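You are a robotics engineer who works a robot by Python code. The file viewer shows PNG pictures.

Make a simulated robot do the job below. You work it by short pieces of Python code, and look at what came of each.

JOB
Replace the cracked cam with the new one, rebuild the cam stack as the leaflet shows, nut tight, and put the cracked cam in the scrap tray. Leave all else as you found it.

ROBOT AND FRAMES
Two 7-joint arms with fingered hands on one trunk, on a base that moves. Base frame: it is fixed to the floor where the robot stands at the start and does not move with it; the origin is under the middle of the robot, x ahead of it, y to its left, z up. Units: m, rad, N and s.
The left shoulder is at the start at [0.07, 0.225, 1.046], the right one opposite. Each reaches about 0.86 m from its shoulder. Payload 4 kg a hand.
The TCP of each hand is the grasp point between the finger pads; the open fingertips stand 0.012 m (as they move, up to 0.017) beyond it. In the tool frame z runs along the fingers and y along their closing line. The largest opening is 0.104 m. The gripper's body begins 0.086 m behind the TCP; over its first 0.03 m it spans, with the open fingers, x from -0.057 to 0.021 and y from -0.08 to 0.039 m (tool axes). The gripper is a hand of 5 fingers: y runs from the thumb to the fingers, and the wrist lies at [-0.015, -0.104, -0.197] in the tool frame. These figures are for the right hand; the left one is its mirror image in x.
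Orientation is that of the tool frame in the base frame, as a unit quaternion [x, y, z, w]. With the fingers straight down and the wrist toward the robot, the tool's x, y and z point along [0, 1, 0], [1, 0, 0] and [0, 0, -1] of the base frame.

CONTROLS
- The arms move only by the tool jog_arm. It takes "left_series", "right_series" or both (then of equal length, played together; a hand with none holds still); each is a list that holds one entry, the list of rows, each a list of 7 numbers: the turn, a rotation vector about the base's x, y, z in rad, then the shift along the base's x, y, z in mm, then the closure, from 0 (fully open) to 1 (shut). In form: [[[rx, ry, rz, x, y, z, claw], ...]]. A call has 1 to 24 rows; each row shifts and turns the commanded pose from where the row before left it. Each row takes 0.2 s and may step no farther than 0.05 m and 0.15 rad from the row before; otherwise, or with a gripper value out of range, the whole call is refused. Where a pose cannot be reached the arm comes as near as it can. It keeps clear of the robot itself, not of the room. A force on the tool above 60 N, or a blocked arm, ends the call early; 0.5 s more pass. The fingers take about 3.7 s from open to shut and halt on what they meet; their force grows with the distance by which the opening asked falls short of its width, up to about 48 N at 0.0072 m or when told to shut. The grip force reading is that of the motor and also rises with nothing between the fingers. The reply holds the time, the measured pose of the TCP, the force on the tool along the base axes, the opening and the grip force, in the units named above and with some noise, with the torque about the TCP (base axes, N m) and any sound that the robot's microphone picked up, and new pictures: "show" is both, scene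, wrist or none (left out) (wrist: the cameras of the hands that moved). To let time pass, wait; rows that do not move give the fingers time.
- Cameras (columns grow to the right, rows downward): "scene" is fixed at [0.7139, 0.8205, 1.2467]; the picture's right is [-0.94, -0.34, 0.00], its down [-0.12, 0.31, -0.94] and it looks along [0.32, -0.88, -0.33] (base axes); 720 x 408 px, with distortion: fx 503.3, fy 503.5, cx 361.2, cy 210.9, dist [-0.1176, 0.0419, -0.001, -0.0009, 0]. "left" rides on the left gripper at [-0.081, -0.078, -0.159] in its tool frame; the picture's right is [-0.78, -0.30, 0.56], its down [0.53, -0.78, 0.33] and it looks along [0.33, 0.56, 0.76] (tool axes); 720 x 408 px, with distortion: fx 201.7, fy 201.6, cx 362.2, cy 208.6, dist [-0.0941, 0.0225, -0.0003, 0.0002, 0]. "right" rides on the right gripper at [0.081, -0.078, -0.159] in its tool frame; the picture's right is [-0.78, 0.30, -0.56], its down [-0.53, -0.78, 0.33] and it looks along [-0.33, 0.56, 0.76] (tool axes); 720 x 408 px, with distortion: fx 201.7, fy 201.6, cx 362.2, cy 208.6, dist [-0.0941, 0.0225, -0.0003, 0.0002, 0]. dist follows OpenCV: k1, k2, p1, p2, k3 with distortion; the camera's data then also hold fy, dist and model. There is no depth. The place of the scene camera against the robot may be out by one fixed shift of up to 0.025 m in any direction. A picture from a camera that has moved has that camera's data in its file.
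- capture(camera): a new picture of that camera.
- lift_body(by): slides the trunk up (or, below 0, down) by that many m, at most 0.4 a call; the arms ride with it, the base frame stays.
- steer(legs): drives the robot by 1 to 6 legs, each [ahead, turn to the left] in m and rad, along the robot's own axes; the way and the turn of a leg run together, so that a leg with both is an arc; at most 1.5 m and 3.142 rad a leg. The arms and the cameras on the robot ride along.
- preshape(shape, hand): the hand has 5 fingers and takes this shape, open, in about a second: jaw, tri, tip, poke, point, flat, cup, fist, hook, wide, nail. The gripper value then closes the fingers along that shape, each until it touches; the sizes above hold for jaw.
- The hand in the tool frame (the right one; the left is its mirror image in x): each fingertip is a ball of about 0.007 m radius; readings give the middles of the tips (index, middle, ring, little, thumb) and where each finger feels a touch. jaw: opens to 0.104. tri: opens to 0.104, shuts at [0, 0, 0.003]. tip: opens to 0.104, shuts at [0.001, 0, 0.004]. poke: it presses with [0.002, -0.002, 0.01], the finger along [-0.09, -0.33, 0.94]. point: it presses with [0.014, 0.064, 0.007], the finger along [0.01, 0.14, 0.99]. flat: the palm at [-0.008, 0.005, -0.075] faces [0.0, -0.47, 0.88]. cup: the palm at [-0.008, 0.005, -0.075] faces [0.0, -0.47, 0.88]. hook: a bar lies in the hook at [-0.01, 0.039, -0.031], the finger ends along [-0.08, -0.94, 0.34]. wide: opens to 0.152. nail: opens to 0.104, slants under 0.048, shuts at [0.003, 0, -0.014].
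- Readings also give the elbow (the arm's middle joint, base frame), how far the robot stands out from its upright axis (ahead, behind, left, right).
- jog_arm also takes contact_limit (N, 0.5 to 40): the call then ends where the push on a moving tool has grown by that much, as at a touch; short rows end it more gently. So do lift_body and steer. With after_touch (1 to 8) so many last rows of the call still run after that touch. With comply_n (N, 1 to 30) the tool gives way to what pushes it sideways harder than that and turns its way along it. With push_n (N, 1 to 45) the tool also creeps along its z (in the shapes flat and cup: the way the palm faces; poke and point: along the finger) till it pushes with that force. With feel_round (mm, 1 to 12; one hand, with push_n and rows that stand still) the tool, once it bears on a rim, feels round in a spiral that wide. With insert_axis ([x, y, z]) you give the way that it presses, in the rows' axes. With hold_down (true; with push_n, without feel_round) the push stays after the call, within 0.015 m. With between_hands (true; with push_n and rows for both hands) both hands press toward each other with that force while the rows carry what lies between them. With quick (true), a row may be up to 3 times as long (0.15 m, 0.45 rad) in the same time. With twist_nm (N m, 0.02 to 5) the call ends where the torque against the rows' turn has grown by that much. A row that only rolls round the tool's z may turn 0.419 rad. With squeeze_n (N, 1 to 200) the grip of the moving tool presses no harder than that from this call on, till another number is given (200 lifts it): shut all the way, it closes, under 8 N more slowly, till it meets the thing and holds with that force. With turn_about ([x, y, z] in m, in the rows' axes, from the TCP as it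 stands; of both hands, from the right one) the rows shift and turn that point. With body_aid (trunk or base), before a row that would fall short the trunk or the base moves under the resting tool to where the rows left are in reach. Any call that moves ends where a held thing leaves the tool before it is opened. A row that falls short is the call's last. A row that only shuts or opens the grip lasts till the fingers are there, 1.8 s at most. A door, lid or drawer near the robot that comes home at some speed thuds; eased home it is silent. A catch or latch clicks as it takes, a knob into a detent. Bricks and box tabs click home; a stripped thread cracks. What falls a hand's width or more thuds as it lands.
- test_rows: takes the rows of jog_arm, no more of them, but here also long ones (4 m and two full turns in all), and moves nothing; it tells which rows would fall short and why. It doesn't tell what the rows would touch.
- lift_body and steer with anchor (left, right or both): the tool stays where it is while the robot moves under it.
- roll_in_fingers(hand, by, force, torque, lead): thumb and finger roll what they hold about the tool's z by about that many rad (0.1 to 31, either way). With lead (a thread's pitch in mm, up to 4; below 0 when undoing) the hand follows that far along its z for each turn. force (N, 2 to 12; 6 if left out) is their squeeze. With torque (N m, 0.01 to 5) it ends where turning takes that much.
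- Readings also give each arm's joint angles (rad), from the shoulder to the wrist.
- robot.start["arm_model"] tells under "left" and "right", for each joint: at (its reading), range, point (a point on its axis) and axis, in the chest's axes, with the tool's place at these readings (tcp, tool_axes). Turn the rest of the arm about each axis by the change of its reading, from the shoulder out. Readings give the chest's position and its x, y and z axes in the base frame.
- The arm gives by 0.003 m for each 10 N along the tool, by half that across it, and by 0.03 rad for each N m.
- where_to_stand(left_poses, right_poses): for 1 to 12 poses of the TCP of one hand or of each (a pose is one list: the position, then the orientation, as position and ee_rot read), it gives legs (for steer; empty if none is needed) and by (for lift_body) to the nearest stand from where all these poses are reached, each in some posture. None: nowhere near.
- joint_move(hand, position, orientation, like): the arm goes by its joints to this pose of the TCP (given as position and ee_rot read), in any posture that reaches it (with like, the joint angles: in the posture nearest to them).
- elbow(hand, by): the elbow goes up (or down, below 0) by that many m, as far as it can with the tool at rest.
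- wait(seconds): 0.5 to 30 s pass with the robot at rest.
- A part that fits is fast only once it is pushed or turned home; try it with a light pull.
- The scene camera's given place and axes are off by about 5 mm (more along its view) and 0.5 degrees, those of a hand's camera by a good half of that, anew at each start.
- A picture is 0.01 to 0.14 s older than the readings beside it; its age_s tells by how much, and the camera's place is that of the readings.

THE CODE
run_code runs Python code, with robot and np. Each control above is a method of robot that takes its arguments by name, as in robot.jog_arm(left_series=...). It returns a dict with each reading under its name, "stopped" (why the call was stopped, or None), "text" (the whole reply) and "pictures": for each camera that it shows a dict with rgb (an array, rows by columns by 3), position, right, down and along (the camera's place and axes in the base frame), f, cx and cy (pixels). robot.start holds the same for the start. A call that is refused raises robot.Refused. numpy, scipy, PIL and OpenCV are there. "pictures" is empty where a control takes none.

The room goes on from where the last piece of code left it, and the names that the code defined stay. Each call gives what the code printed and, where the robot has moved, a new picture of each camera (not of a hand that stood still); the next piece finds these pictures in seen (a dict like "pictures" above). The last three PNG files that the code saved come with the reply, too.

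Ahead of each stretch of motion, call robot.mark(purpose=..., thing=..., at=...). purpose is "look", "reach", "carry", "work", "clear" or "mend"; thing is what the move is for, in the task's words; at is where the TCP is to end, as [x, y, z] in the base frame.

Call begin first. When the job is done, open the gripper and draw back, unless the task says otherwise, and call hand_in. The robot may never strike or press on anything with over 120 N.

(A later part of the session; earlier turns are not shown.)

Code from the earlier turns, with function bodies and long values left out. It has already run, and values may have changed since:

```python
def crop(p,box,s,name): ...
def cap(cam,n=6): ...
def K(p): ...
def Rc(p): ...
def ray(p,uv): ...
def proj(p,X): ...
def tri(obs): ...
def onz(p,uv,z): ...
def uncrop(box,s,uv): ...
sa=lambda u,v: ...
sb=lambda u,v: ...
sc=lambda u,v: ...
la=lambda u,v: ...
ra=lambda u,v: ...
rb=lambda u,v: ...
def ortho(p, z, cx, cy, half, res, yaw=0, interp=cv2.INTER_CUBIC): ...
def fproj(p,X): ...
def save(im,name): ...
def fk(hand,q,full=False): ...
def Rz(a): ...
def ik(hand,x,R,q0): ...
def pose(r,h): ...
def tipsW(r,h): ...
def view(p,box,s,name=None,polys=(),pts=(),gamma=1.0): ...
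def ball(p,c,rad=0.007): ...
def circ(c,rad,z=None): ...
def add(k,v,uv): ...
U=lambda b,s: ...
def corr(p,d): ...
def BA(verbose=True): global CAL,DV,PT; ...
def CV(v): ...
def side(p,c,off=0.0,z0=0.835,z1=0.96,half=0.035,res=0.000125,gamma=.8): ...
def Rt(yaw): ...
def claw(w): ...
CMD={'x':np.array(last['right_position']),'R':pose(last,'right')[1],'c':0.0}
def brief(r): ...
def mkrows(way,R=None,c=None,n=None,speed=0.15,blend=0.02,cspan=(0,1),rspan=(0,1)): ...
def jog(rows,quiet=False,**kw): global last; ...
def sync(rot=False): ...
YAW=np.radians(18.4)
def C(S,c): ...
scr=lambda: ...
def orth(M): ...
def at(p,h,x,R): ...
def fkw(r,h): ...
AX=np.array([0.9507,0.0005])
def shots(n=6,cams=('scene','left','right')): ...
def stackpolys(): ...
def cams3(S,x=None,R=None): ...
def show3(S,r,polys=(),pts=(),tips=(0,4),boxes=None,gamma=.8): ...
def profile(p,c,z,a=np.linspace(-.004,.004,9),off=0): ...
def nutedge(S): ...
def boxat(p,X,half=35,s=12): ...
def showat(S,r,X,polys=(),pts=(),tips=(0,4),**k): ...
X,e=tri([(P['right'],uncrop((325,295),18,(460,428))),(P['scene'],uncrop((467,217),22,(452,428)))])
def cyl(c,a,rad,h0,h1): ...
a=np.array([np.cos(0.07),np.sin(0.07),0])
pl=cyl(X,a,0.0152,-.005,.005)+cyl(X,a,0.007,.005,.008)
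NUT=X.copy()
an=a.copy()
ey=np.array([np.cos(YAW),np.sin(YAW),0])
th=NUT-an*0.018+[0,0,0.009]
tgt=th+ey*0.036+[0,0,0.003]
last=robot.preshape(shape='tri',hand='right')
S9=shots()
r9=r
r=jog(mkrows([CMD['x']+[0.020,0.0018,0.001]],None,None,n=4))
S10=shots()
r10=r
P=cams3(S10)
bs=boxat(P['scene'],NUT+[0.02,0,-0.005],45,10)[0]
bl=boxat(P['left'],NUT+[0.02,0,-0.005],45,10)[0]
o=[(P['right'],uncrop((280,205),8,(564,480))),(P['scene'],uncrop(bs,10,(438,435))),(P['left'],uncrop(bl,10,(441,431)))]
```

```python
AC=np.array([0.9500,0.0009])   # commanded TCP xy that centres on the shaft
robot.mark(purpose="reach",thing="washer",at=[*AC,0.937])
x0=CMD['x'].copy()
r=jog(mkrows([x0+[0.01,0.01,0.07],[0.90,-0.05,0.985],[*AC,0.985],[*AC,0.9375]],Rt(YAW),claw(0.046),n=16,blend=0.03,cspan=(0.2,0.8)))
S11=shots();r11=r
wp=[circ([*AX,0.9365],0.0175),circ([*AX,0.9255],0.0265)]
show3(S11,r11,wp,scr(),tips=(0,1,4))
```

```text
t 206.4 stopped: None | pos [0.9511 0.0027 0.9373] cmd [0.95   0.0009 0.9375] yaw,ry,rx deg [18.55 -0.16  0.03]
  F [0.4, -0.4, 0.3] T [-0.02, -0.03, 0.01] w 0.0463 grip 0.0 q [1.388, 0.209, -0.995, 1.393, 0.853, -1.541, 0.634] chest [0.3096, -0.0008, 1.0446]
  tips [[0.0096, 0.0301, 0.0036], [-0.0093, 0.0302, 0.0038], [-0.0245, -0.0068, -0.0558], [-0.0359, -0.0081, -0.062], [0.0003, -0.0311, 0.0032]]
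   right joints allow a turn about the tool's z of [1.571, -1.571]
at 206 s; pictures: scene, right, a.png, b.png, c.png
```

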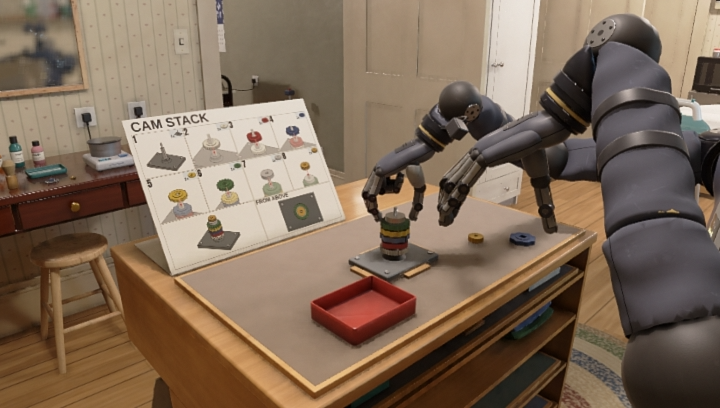

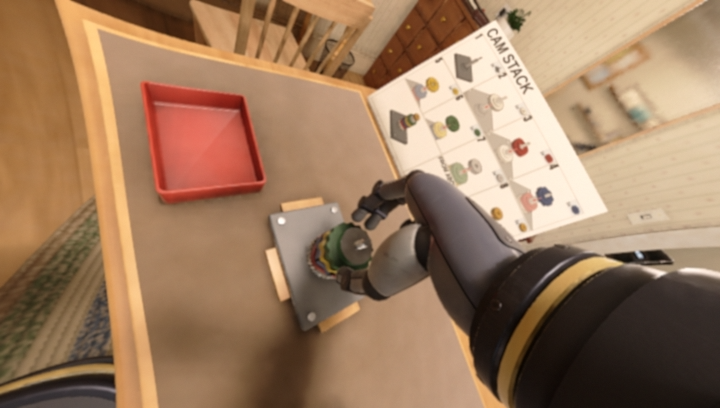

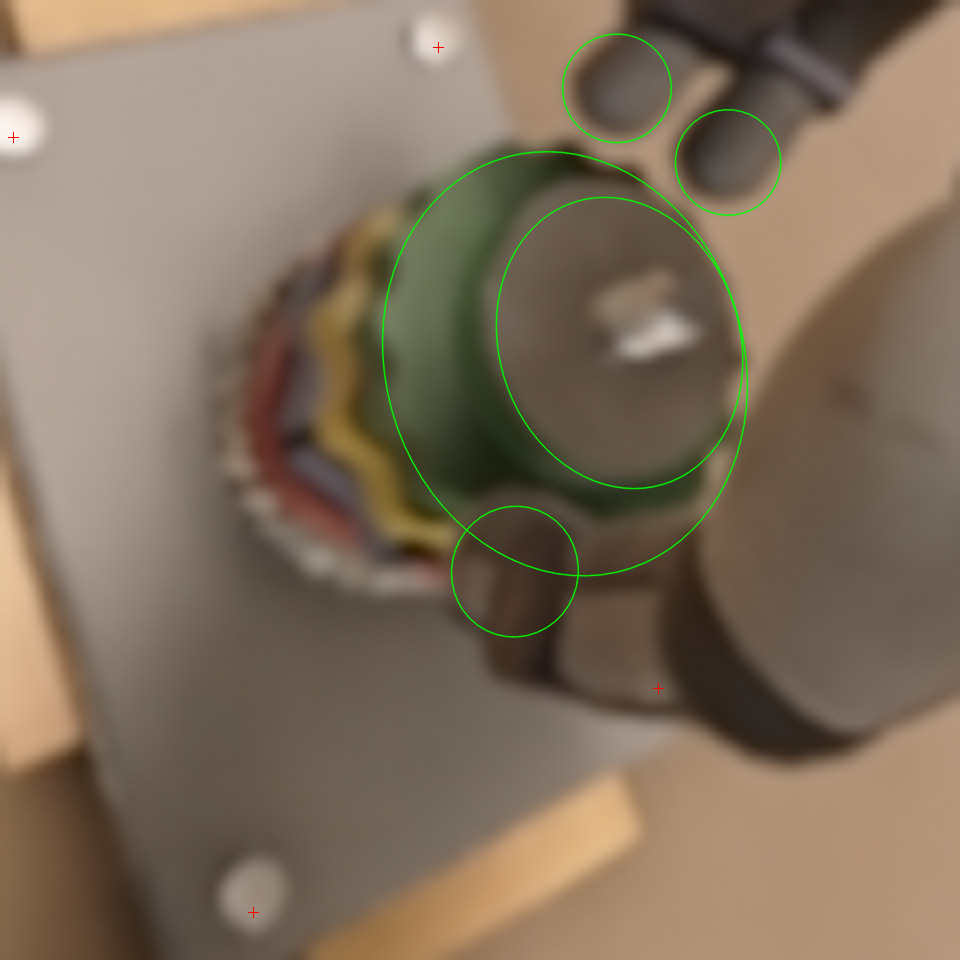

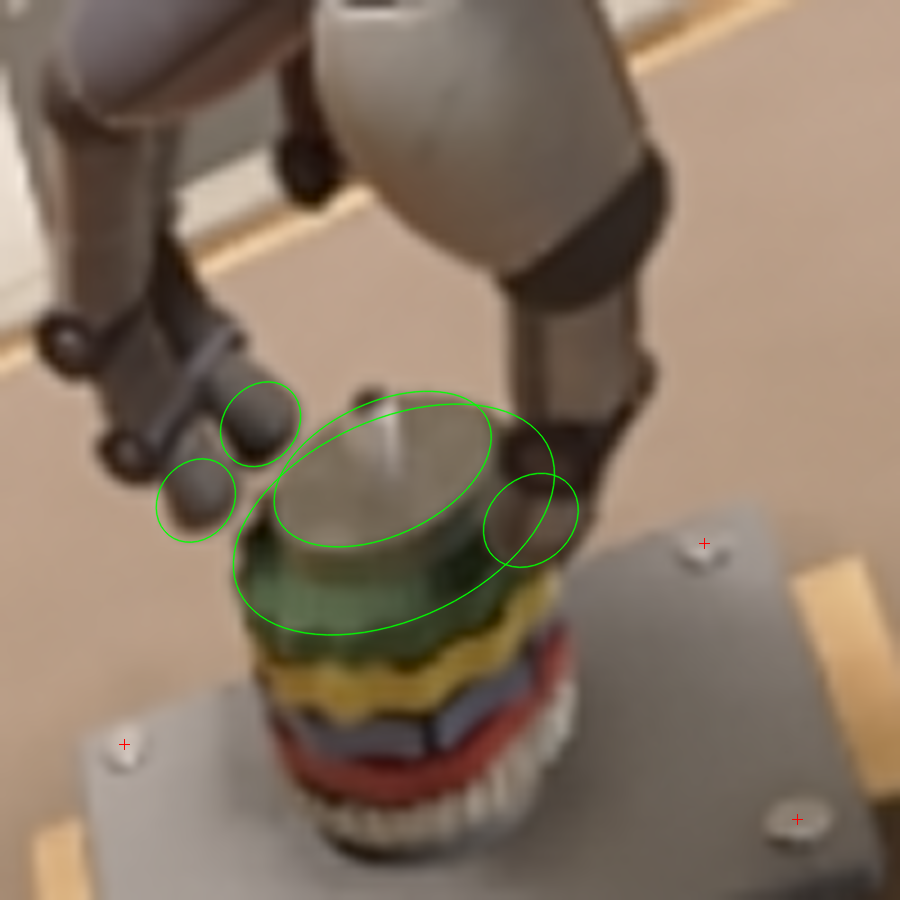

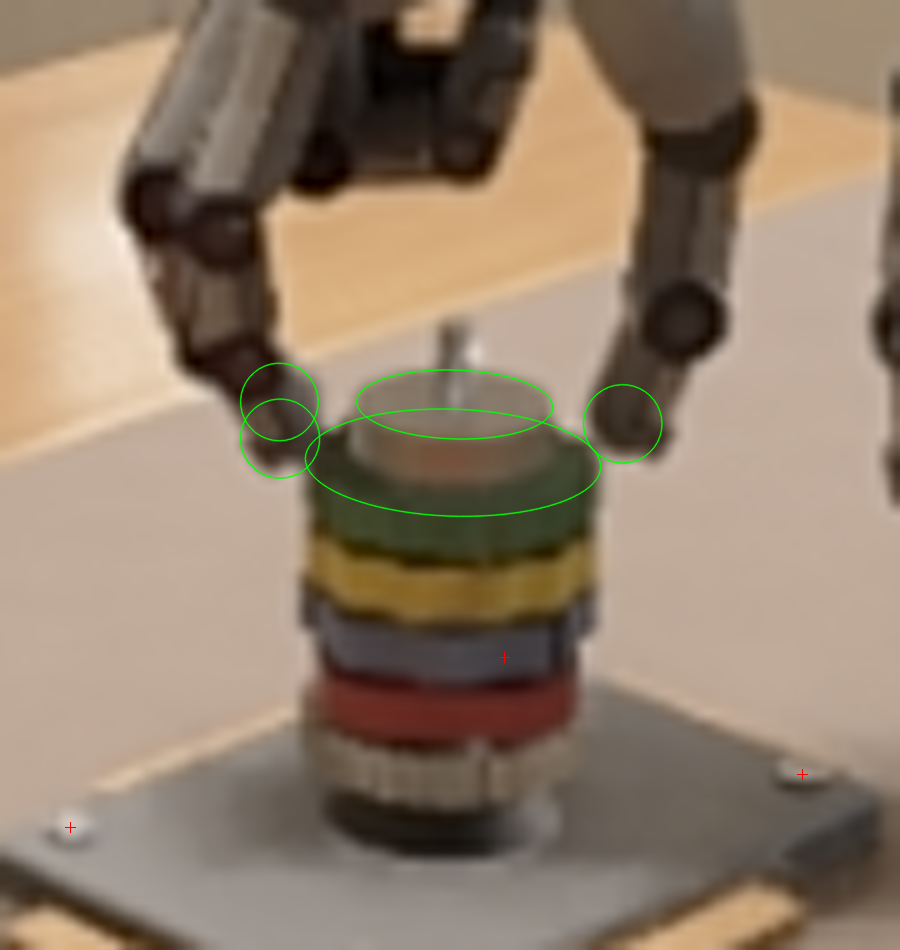

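```python
def still(n=2,c=None): return [[0,0,0,0,0,0,CMD['c'] if c is None else c]]*n
d=-ey*0.7+[0,0,-0.5]
r=jog([[0,0,0,*d,claw(0.040)],[0,0,0,0,0,0,1.0]]+still(3,1.0),squeeze_n=8)
S12=shots();r12=r
show3(S12,r12,wp,scr(),tips=(0,1,4))
```

```text
t 208.6 stopped: None | pos [0.9486 0.0022 0.9384] cmd [0.9493 0.0007 0.937 ] yaw,ry,rx deg [18.55 -0.23  0.12]
  F [-0.5, 0.4, 1.7] T [0.03, -0.01, 0.0] w 0.0309 grip 5.6 q [1.388, 0.211, -0.995, 1.398, 0.853, -1.545, 0.635] chest [0.3092, -0.0007, 1.0446]
  tips [[0.0081, 0.0215, 0.0044], [-0.0094, 0.0231, 0.0044], [-0.0254, -0.0053, -0.0644], [-0.0374, -0.006, -0.0699], [-0.0008, -0.0216, 0.0026]]
   right_mean force [-1.27, -0.03, 0.83]
   right_touch [[0.0057, 0.0167, 0.0039], [-0.0055, 0.0183, 0.005], None, None, [-0.0016, -0.0173, 0.0042]]
   right joints allow a turn about the tool's z of [1.571, -1.571]
at 209 s; pictures: scene, right, a.png, b.png, c.png
```

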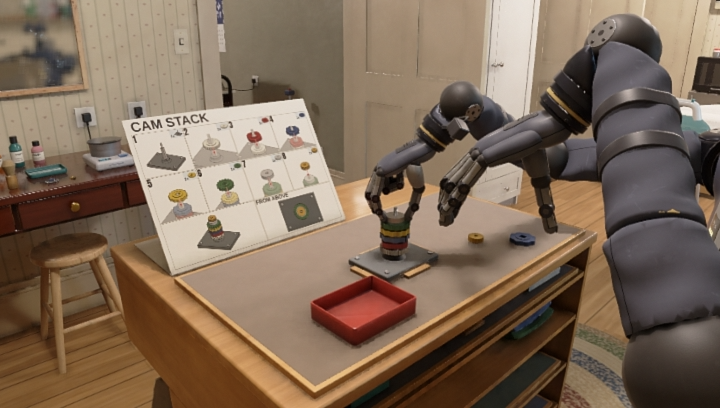

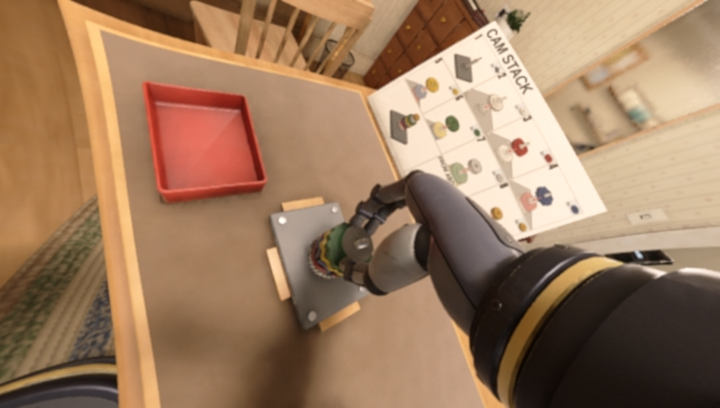

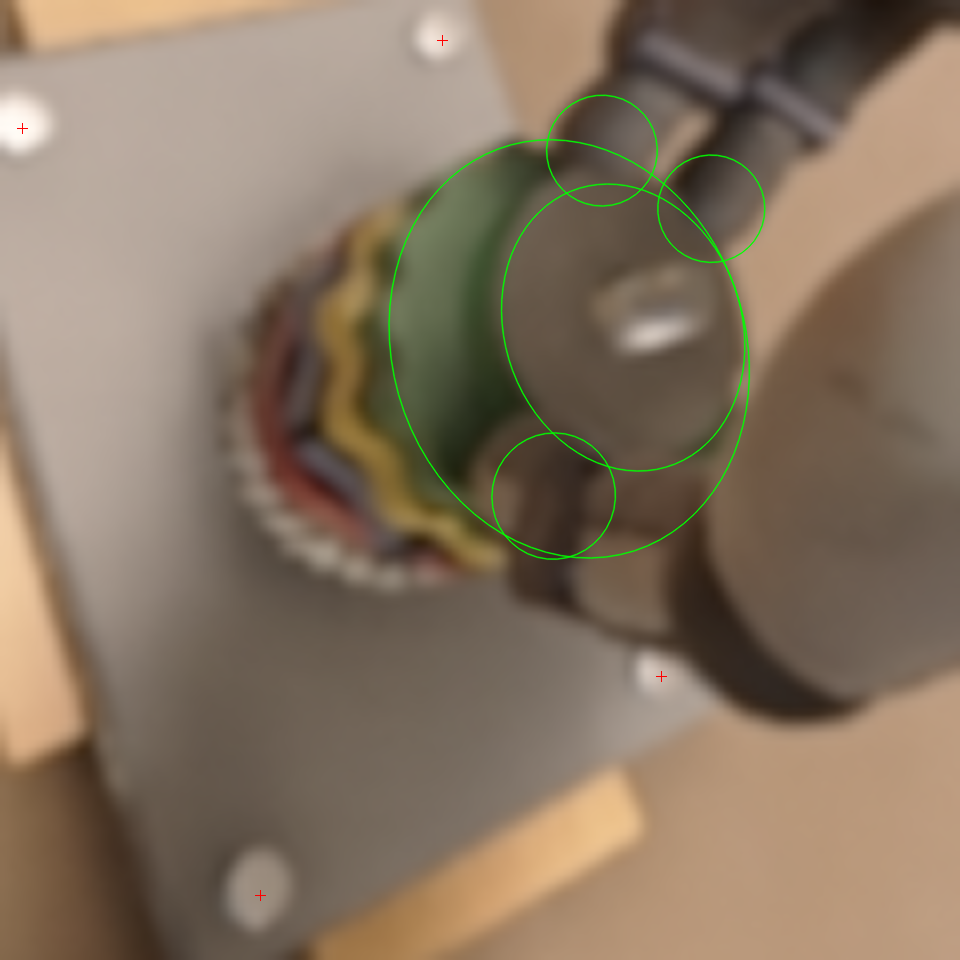

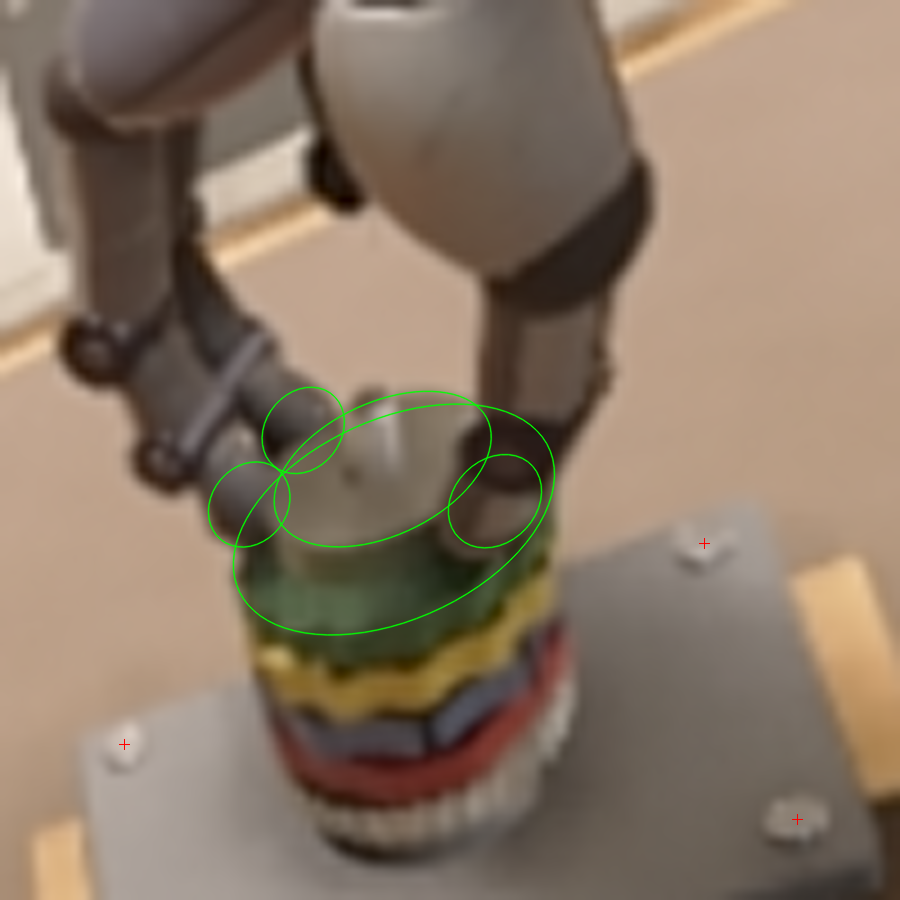

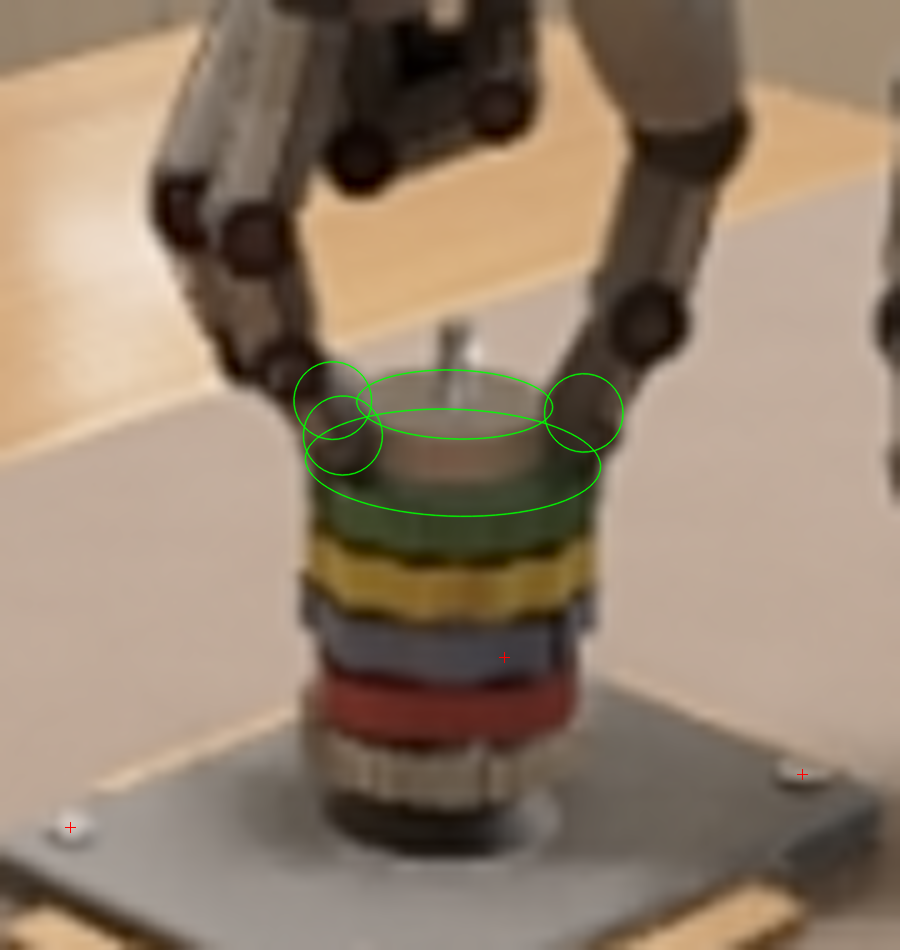

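```python
PW=np.array([0.815,-0.06])
GW=CMD['x'].copy()
robot.mark(purpose="carry",thing="washer",at=[*PW,0.854])
r=jog(mkrows([CMD['x']+[0,0,0.018]],n=5)+still(2))
S13=shots();r13=r
show3(S13,r13,[circ([*AX,0.9365+0.018],0.0175)],scr(),tips=())
```

```text
t 210.1 stopped: None | pos [0.9483 0.0021 0.9575] cmd [0.9493 0.0007 0.955 ] yaw,ry,rx deg [18.64 -0.07  0.09]
  F [-1.7, -0.5, -0.6] T [-0.03, 0.03, -0.03] w 0.0284 grip 8.2 q [1.421, 0.199, -0.979, 1.377, 0.871, -1.569, 0.625] chest [0.3096, -0.0007, 1.0446]
  tips [[0.008, 0.0211, 0.0034], [-0.0091, 0.0217, 0.0038], [-0.025, -0.0032, -0.0656], [-0.037, -0.0052, -0.0714], [-0.0004, -0.0208, 0.0027]]
   right_mean force [-0.86, 0.23, -0.94]
   right_touch [[0.005, 0.0164, 0.0038], [-0.0068, 0.0184, 0.004], None, None, [-0.0011, -0.0159, 0.0026]]
   right joints allow a turn about the tool's z of [1.571, -1.571]
at 210 s; pictures: scene, right, a.png, b.png, c.png
```

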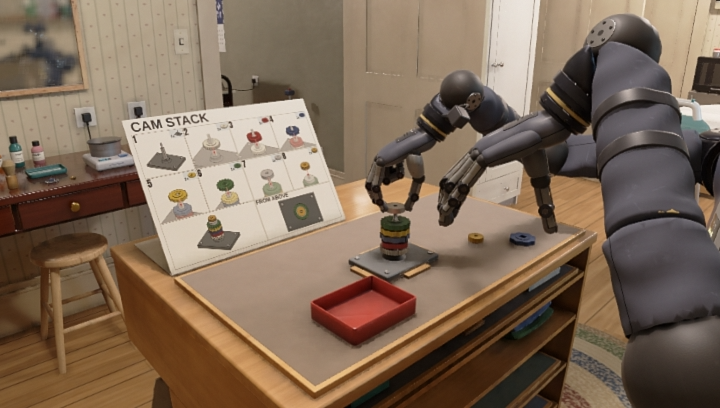

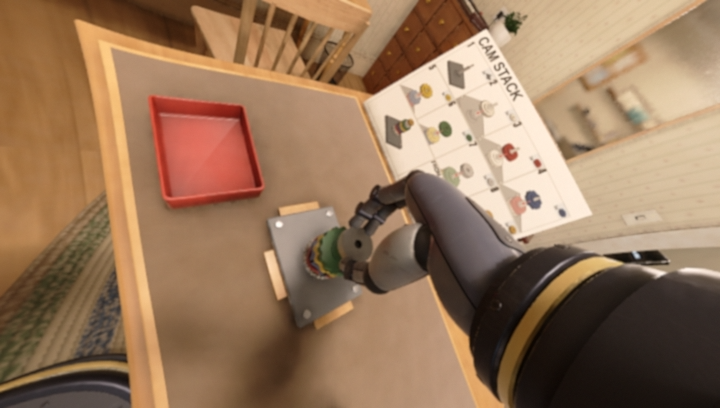

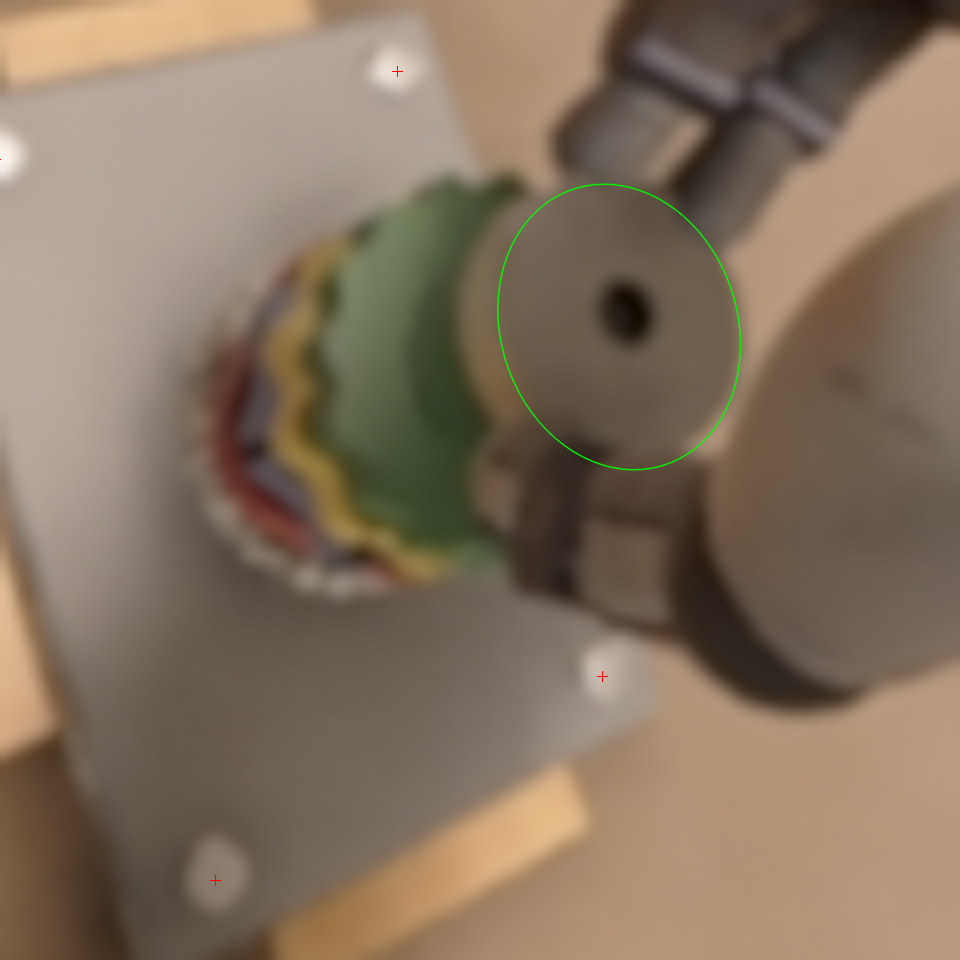

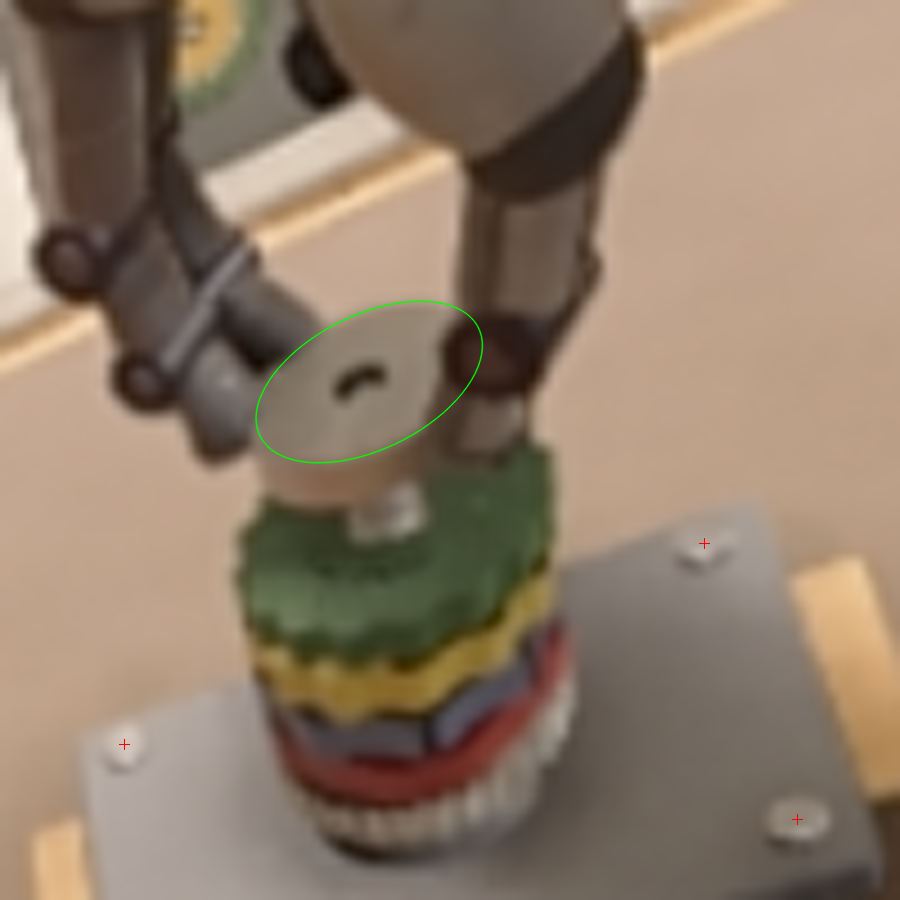

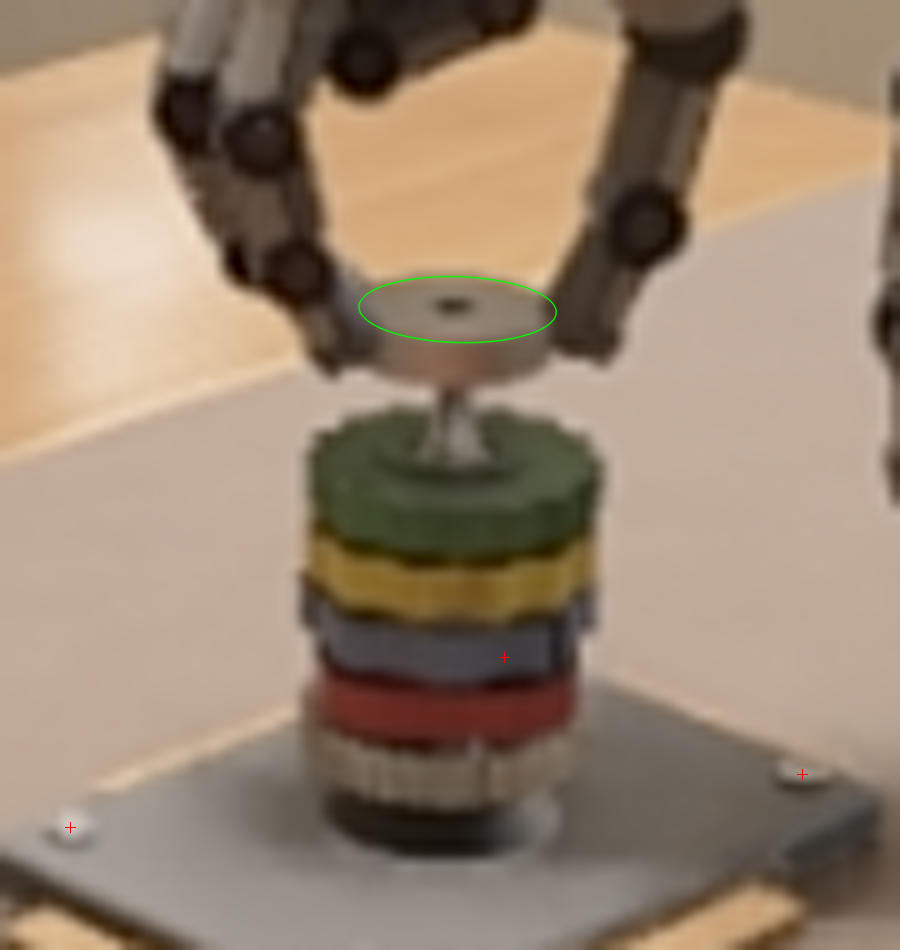

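```python
PW=np.array([0.835,0.04]);MAT=0.8435
robot.mark(purpose="carry",thing="washer",at=[*PW,0.855])
sync();x0=CMD['x'].copy()
r=jog(mkrows([x0+[0,0,0.026],[*(PW+[0.02,-0.005]),0.975],[*PW,0.92],[*PW,0.861]],n=18,blend=0.016))
if not r['stopped']:
    r=jog([[0,0,0,0,0,-1.5,1.0]]*7,contact_limit=2.5)
S14=shots();r14=r
showat(S14,r14,[*PW,0.86],tips=())
```

```text
t 214.0 stopped: None | pos [0.8356 0.0389 0.8587] cmd [0.835 0.04  0.861] yaw,ry,rx deg [18.39 -0.07  0.09]
  F [0.1, 0.2, -1.2] T [0.0, -0.03, -0.03] w 0.0283 grip 8.1 q [1.253, 0.271, -1.182, 1.831, 0.759, -1.611, 1.014] chest [0.3087, -0.0002, 1.0464]
  tips [[0.0093, 0.0208, 0.0039], [-0.009, 0.0236, 0.0045], [-0.025, -0.0032, -0.0656], [-0.037, -0.0052, -0.0714], [-0.0009, -0.0203, 0.0028]]
   right_touch [[0.0066, 0.0163, 0.004], [-0.0085, 0.0179, 0.0042], None, None, [-0.0021, -0.0146, 0.0031]]
   right joints allow a turn about the tool's z of [2.269, -2.967]
t 215.7 stopped: stopped in row 6 (right hand): the force on the tool changed by as much as was asked; the commanded pose now lies on the row's line, as far along as the tool got | pos [0.8367 0.0387 0.8551] cmd [0.835  0.04   0.8505] yaw,ry,rx deg [18.39 -0.16  0.03]
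  F [0.4, 1.3, 1.7] T [0.03, 0.04, 0.0] w 0.0284 grip 7.9 q [1.243, 0.272, -1.187, 1.827, 0.749, -1.6, 1.011] chest [0.3086, -0.0001, 1.0463]
  tips [[0.0093, 0.0208, 0.0039], [-0.009, 0.0236, 0.0045], [-0.025, -0.0032, -0.0656], [-0.037, -0.0052, -0.0714], [0.0006, -0.0199, 0.003]]
   right_touch [[0.0071, 0.0156, 0.0048], [-0.008, 0.018, 0.0038], None, None, [-0.0005, -0.0175, 0.0056]]
   right joints allow a turn about the tool's z of [2.269, -3.142]
   stopped in row 6 (right hand) the force on the tool changed by as much as was asked; the commanded pose now lies on the row's line, as far along as the tool got
at 216 s; pictures: scene, right, a.png, b.png, c.png
```

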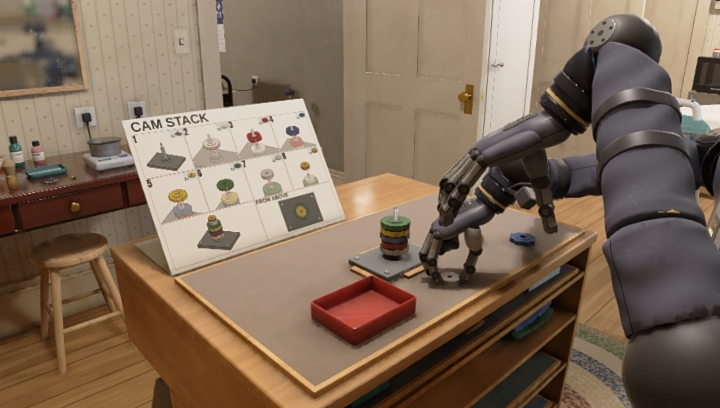

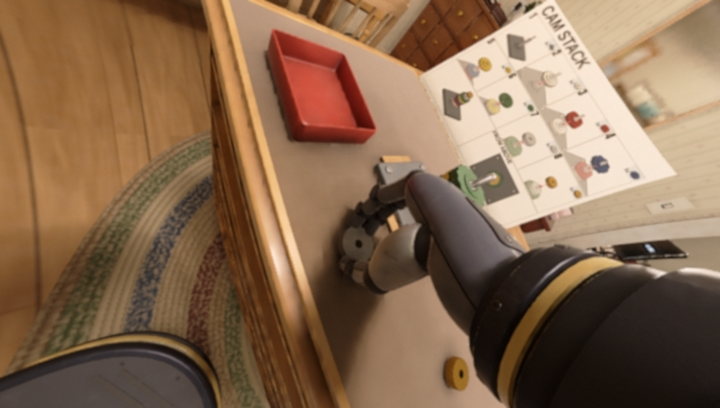

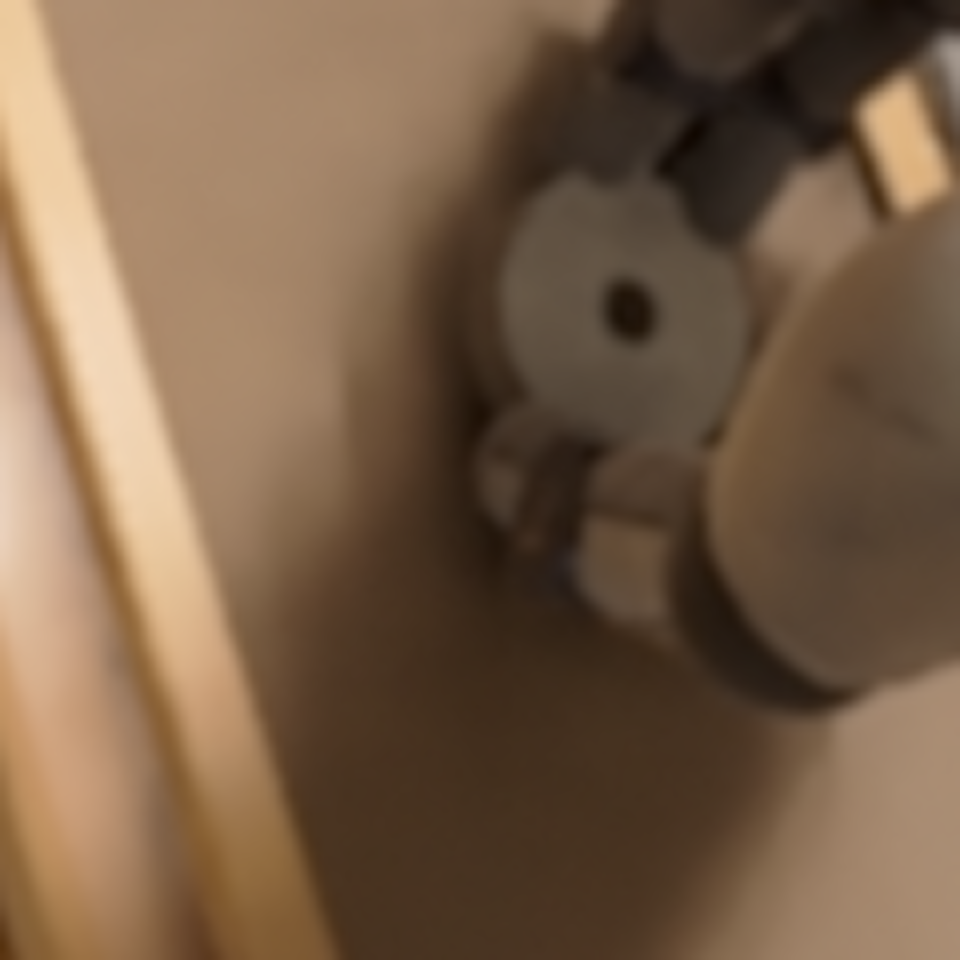

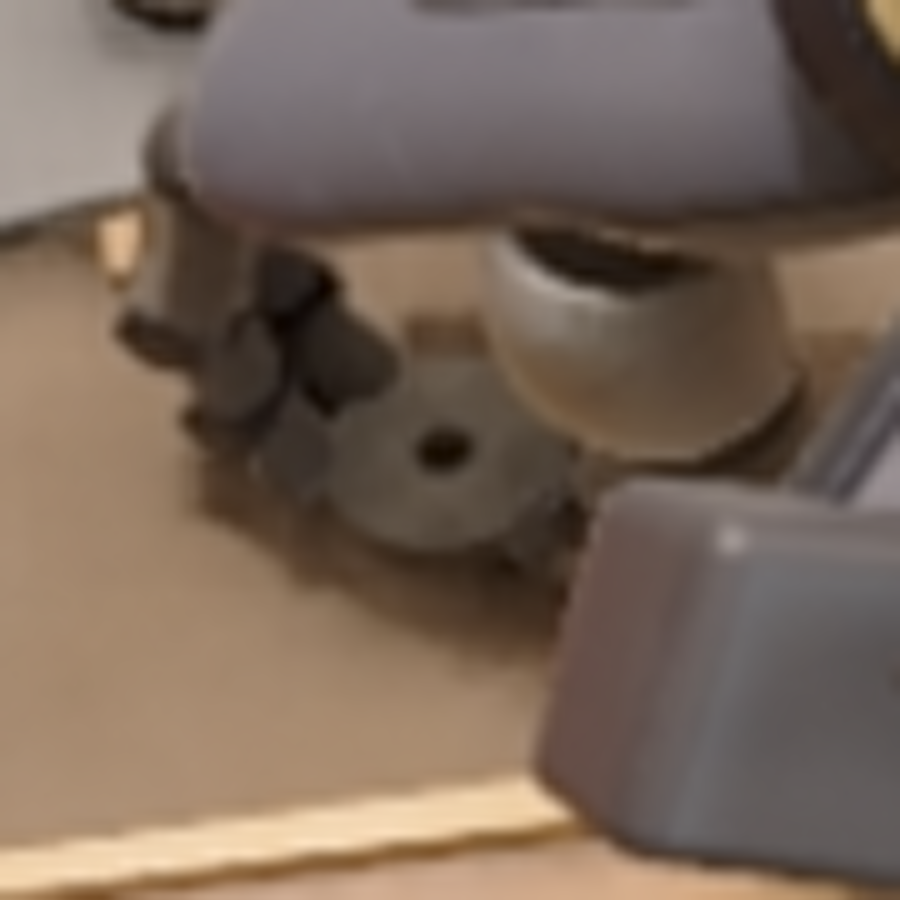

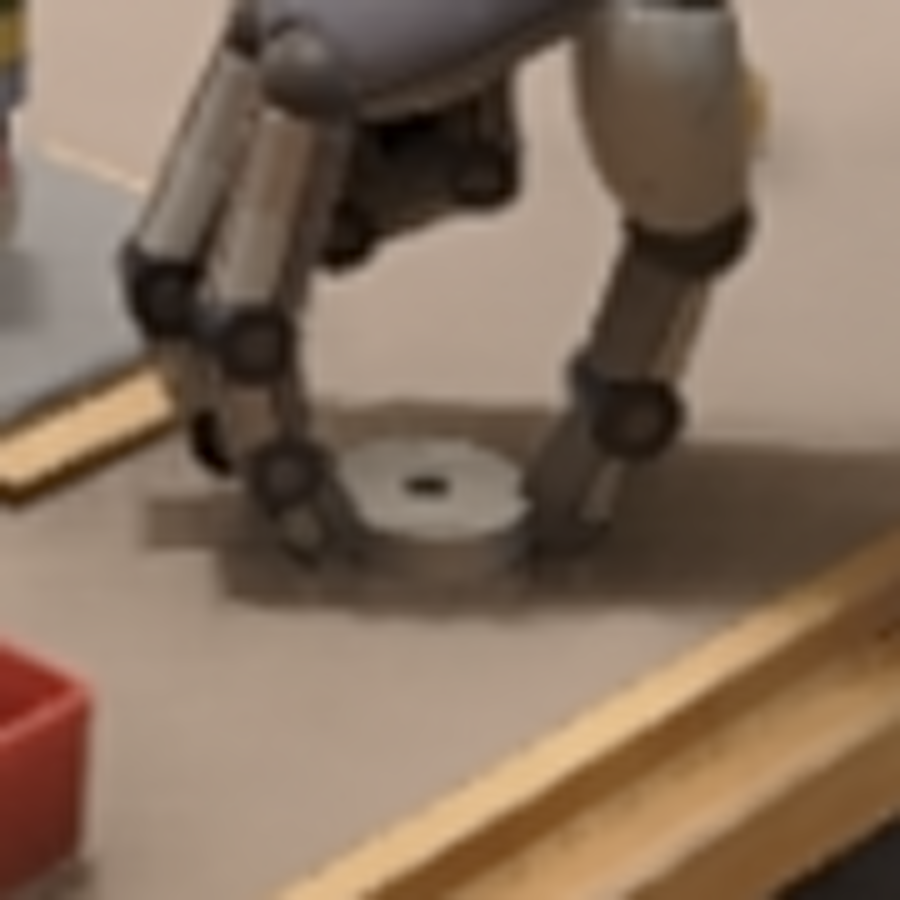

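```python
CMD['x']=np.array([0.836,0.0386,0.8551]);PWC=CMD['x'].copy()
robot.mark(purpose="clear",thing="washer",at=[0.836,0.0386,0.90])
r=jog(still(2,claw(0.046)));Sw=shots(4)
robot.mark(purpose="reach",thing="green cam",at=[*AC,0.9255])
x0=CMD['x'].copy()
r=jog(mkrows([x0+[0,0,0.07],[0.865,0.03,0.985],[*AC,0.985],[*AC,0.9255]],None,claw(0.066),n=16,blend=0.03,cspan=(0.08,0.6))+still(2,claw(0.066)))
S15=shots();r15=r
gp=[circ([*AX,0.9255],0.0265),circ([*AX,0.9155],0.0265)]
show3(S15,r15,gp,scr(),tips=(0,1,4))
```

```text
t 217.4 stopped: None | pos [0.8348 0.0387 0.8534] cmd [0.836  0.0386 0.8551] yaw,ry,rx deg [18.39 -0.16  0.03]
  F [0.3, -0.2, 0.8] T [-0.02, 0.01, -0.01] w 0.047 grip 0.1 q [1.243, 0.274, -1.187, 1.831, 0.747, -1.602, 1.012] chest [0.3086, -0.0002, 1.0464]
  tips [[0.009, 0.0303, 0.0047], [-0.0088, 0.0302, 0.0048], [-0.0247, -0.0064, -0.0564], [-0.037, -0.0079, -0.0629], [0.0, -0.0313, 0.0029]]
   right_mean force [-0.26, -0.13, 0.56]
   right joints allow a turn about the tool's z of [2.269, -3.142]
t 221.2 stopped: None | pos [0.9484 0.0009 0.9239] cmd [0.95   0.0009 0.9255] yaw,ry,rx deg [18.55 -0.09 -0.07]
  F [-0.6, -0.7, 0.6] T [0.01, 0.03, -0.03] w 0.0637 grip 0.0 q [1.389, 0.237, -1.056, 1.408, 0.878, -1.494, 0.663] chest [0.3088, 0.0001, 1.0469]
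  tips [[0.0099, 0.0397, 0.0042], [-0.0086, 0.0392, 0.0036], [-0.0247, -0.0065, -0.0547], [-0.036, -0.0099, -0.061], [0.0001, -0.0414, 0.0032]]
   right_mean force [-0.19, 0.44, 0.1]
   right joints allow a turn about the tool's z of [1.745, -1.571]
at 221 s; pictures: scene, right, a.png, b.png, c.png
```

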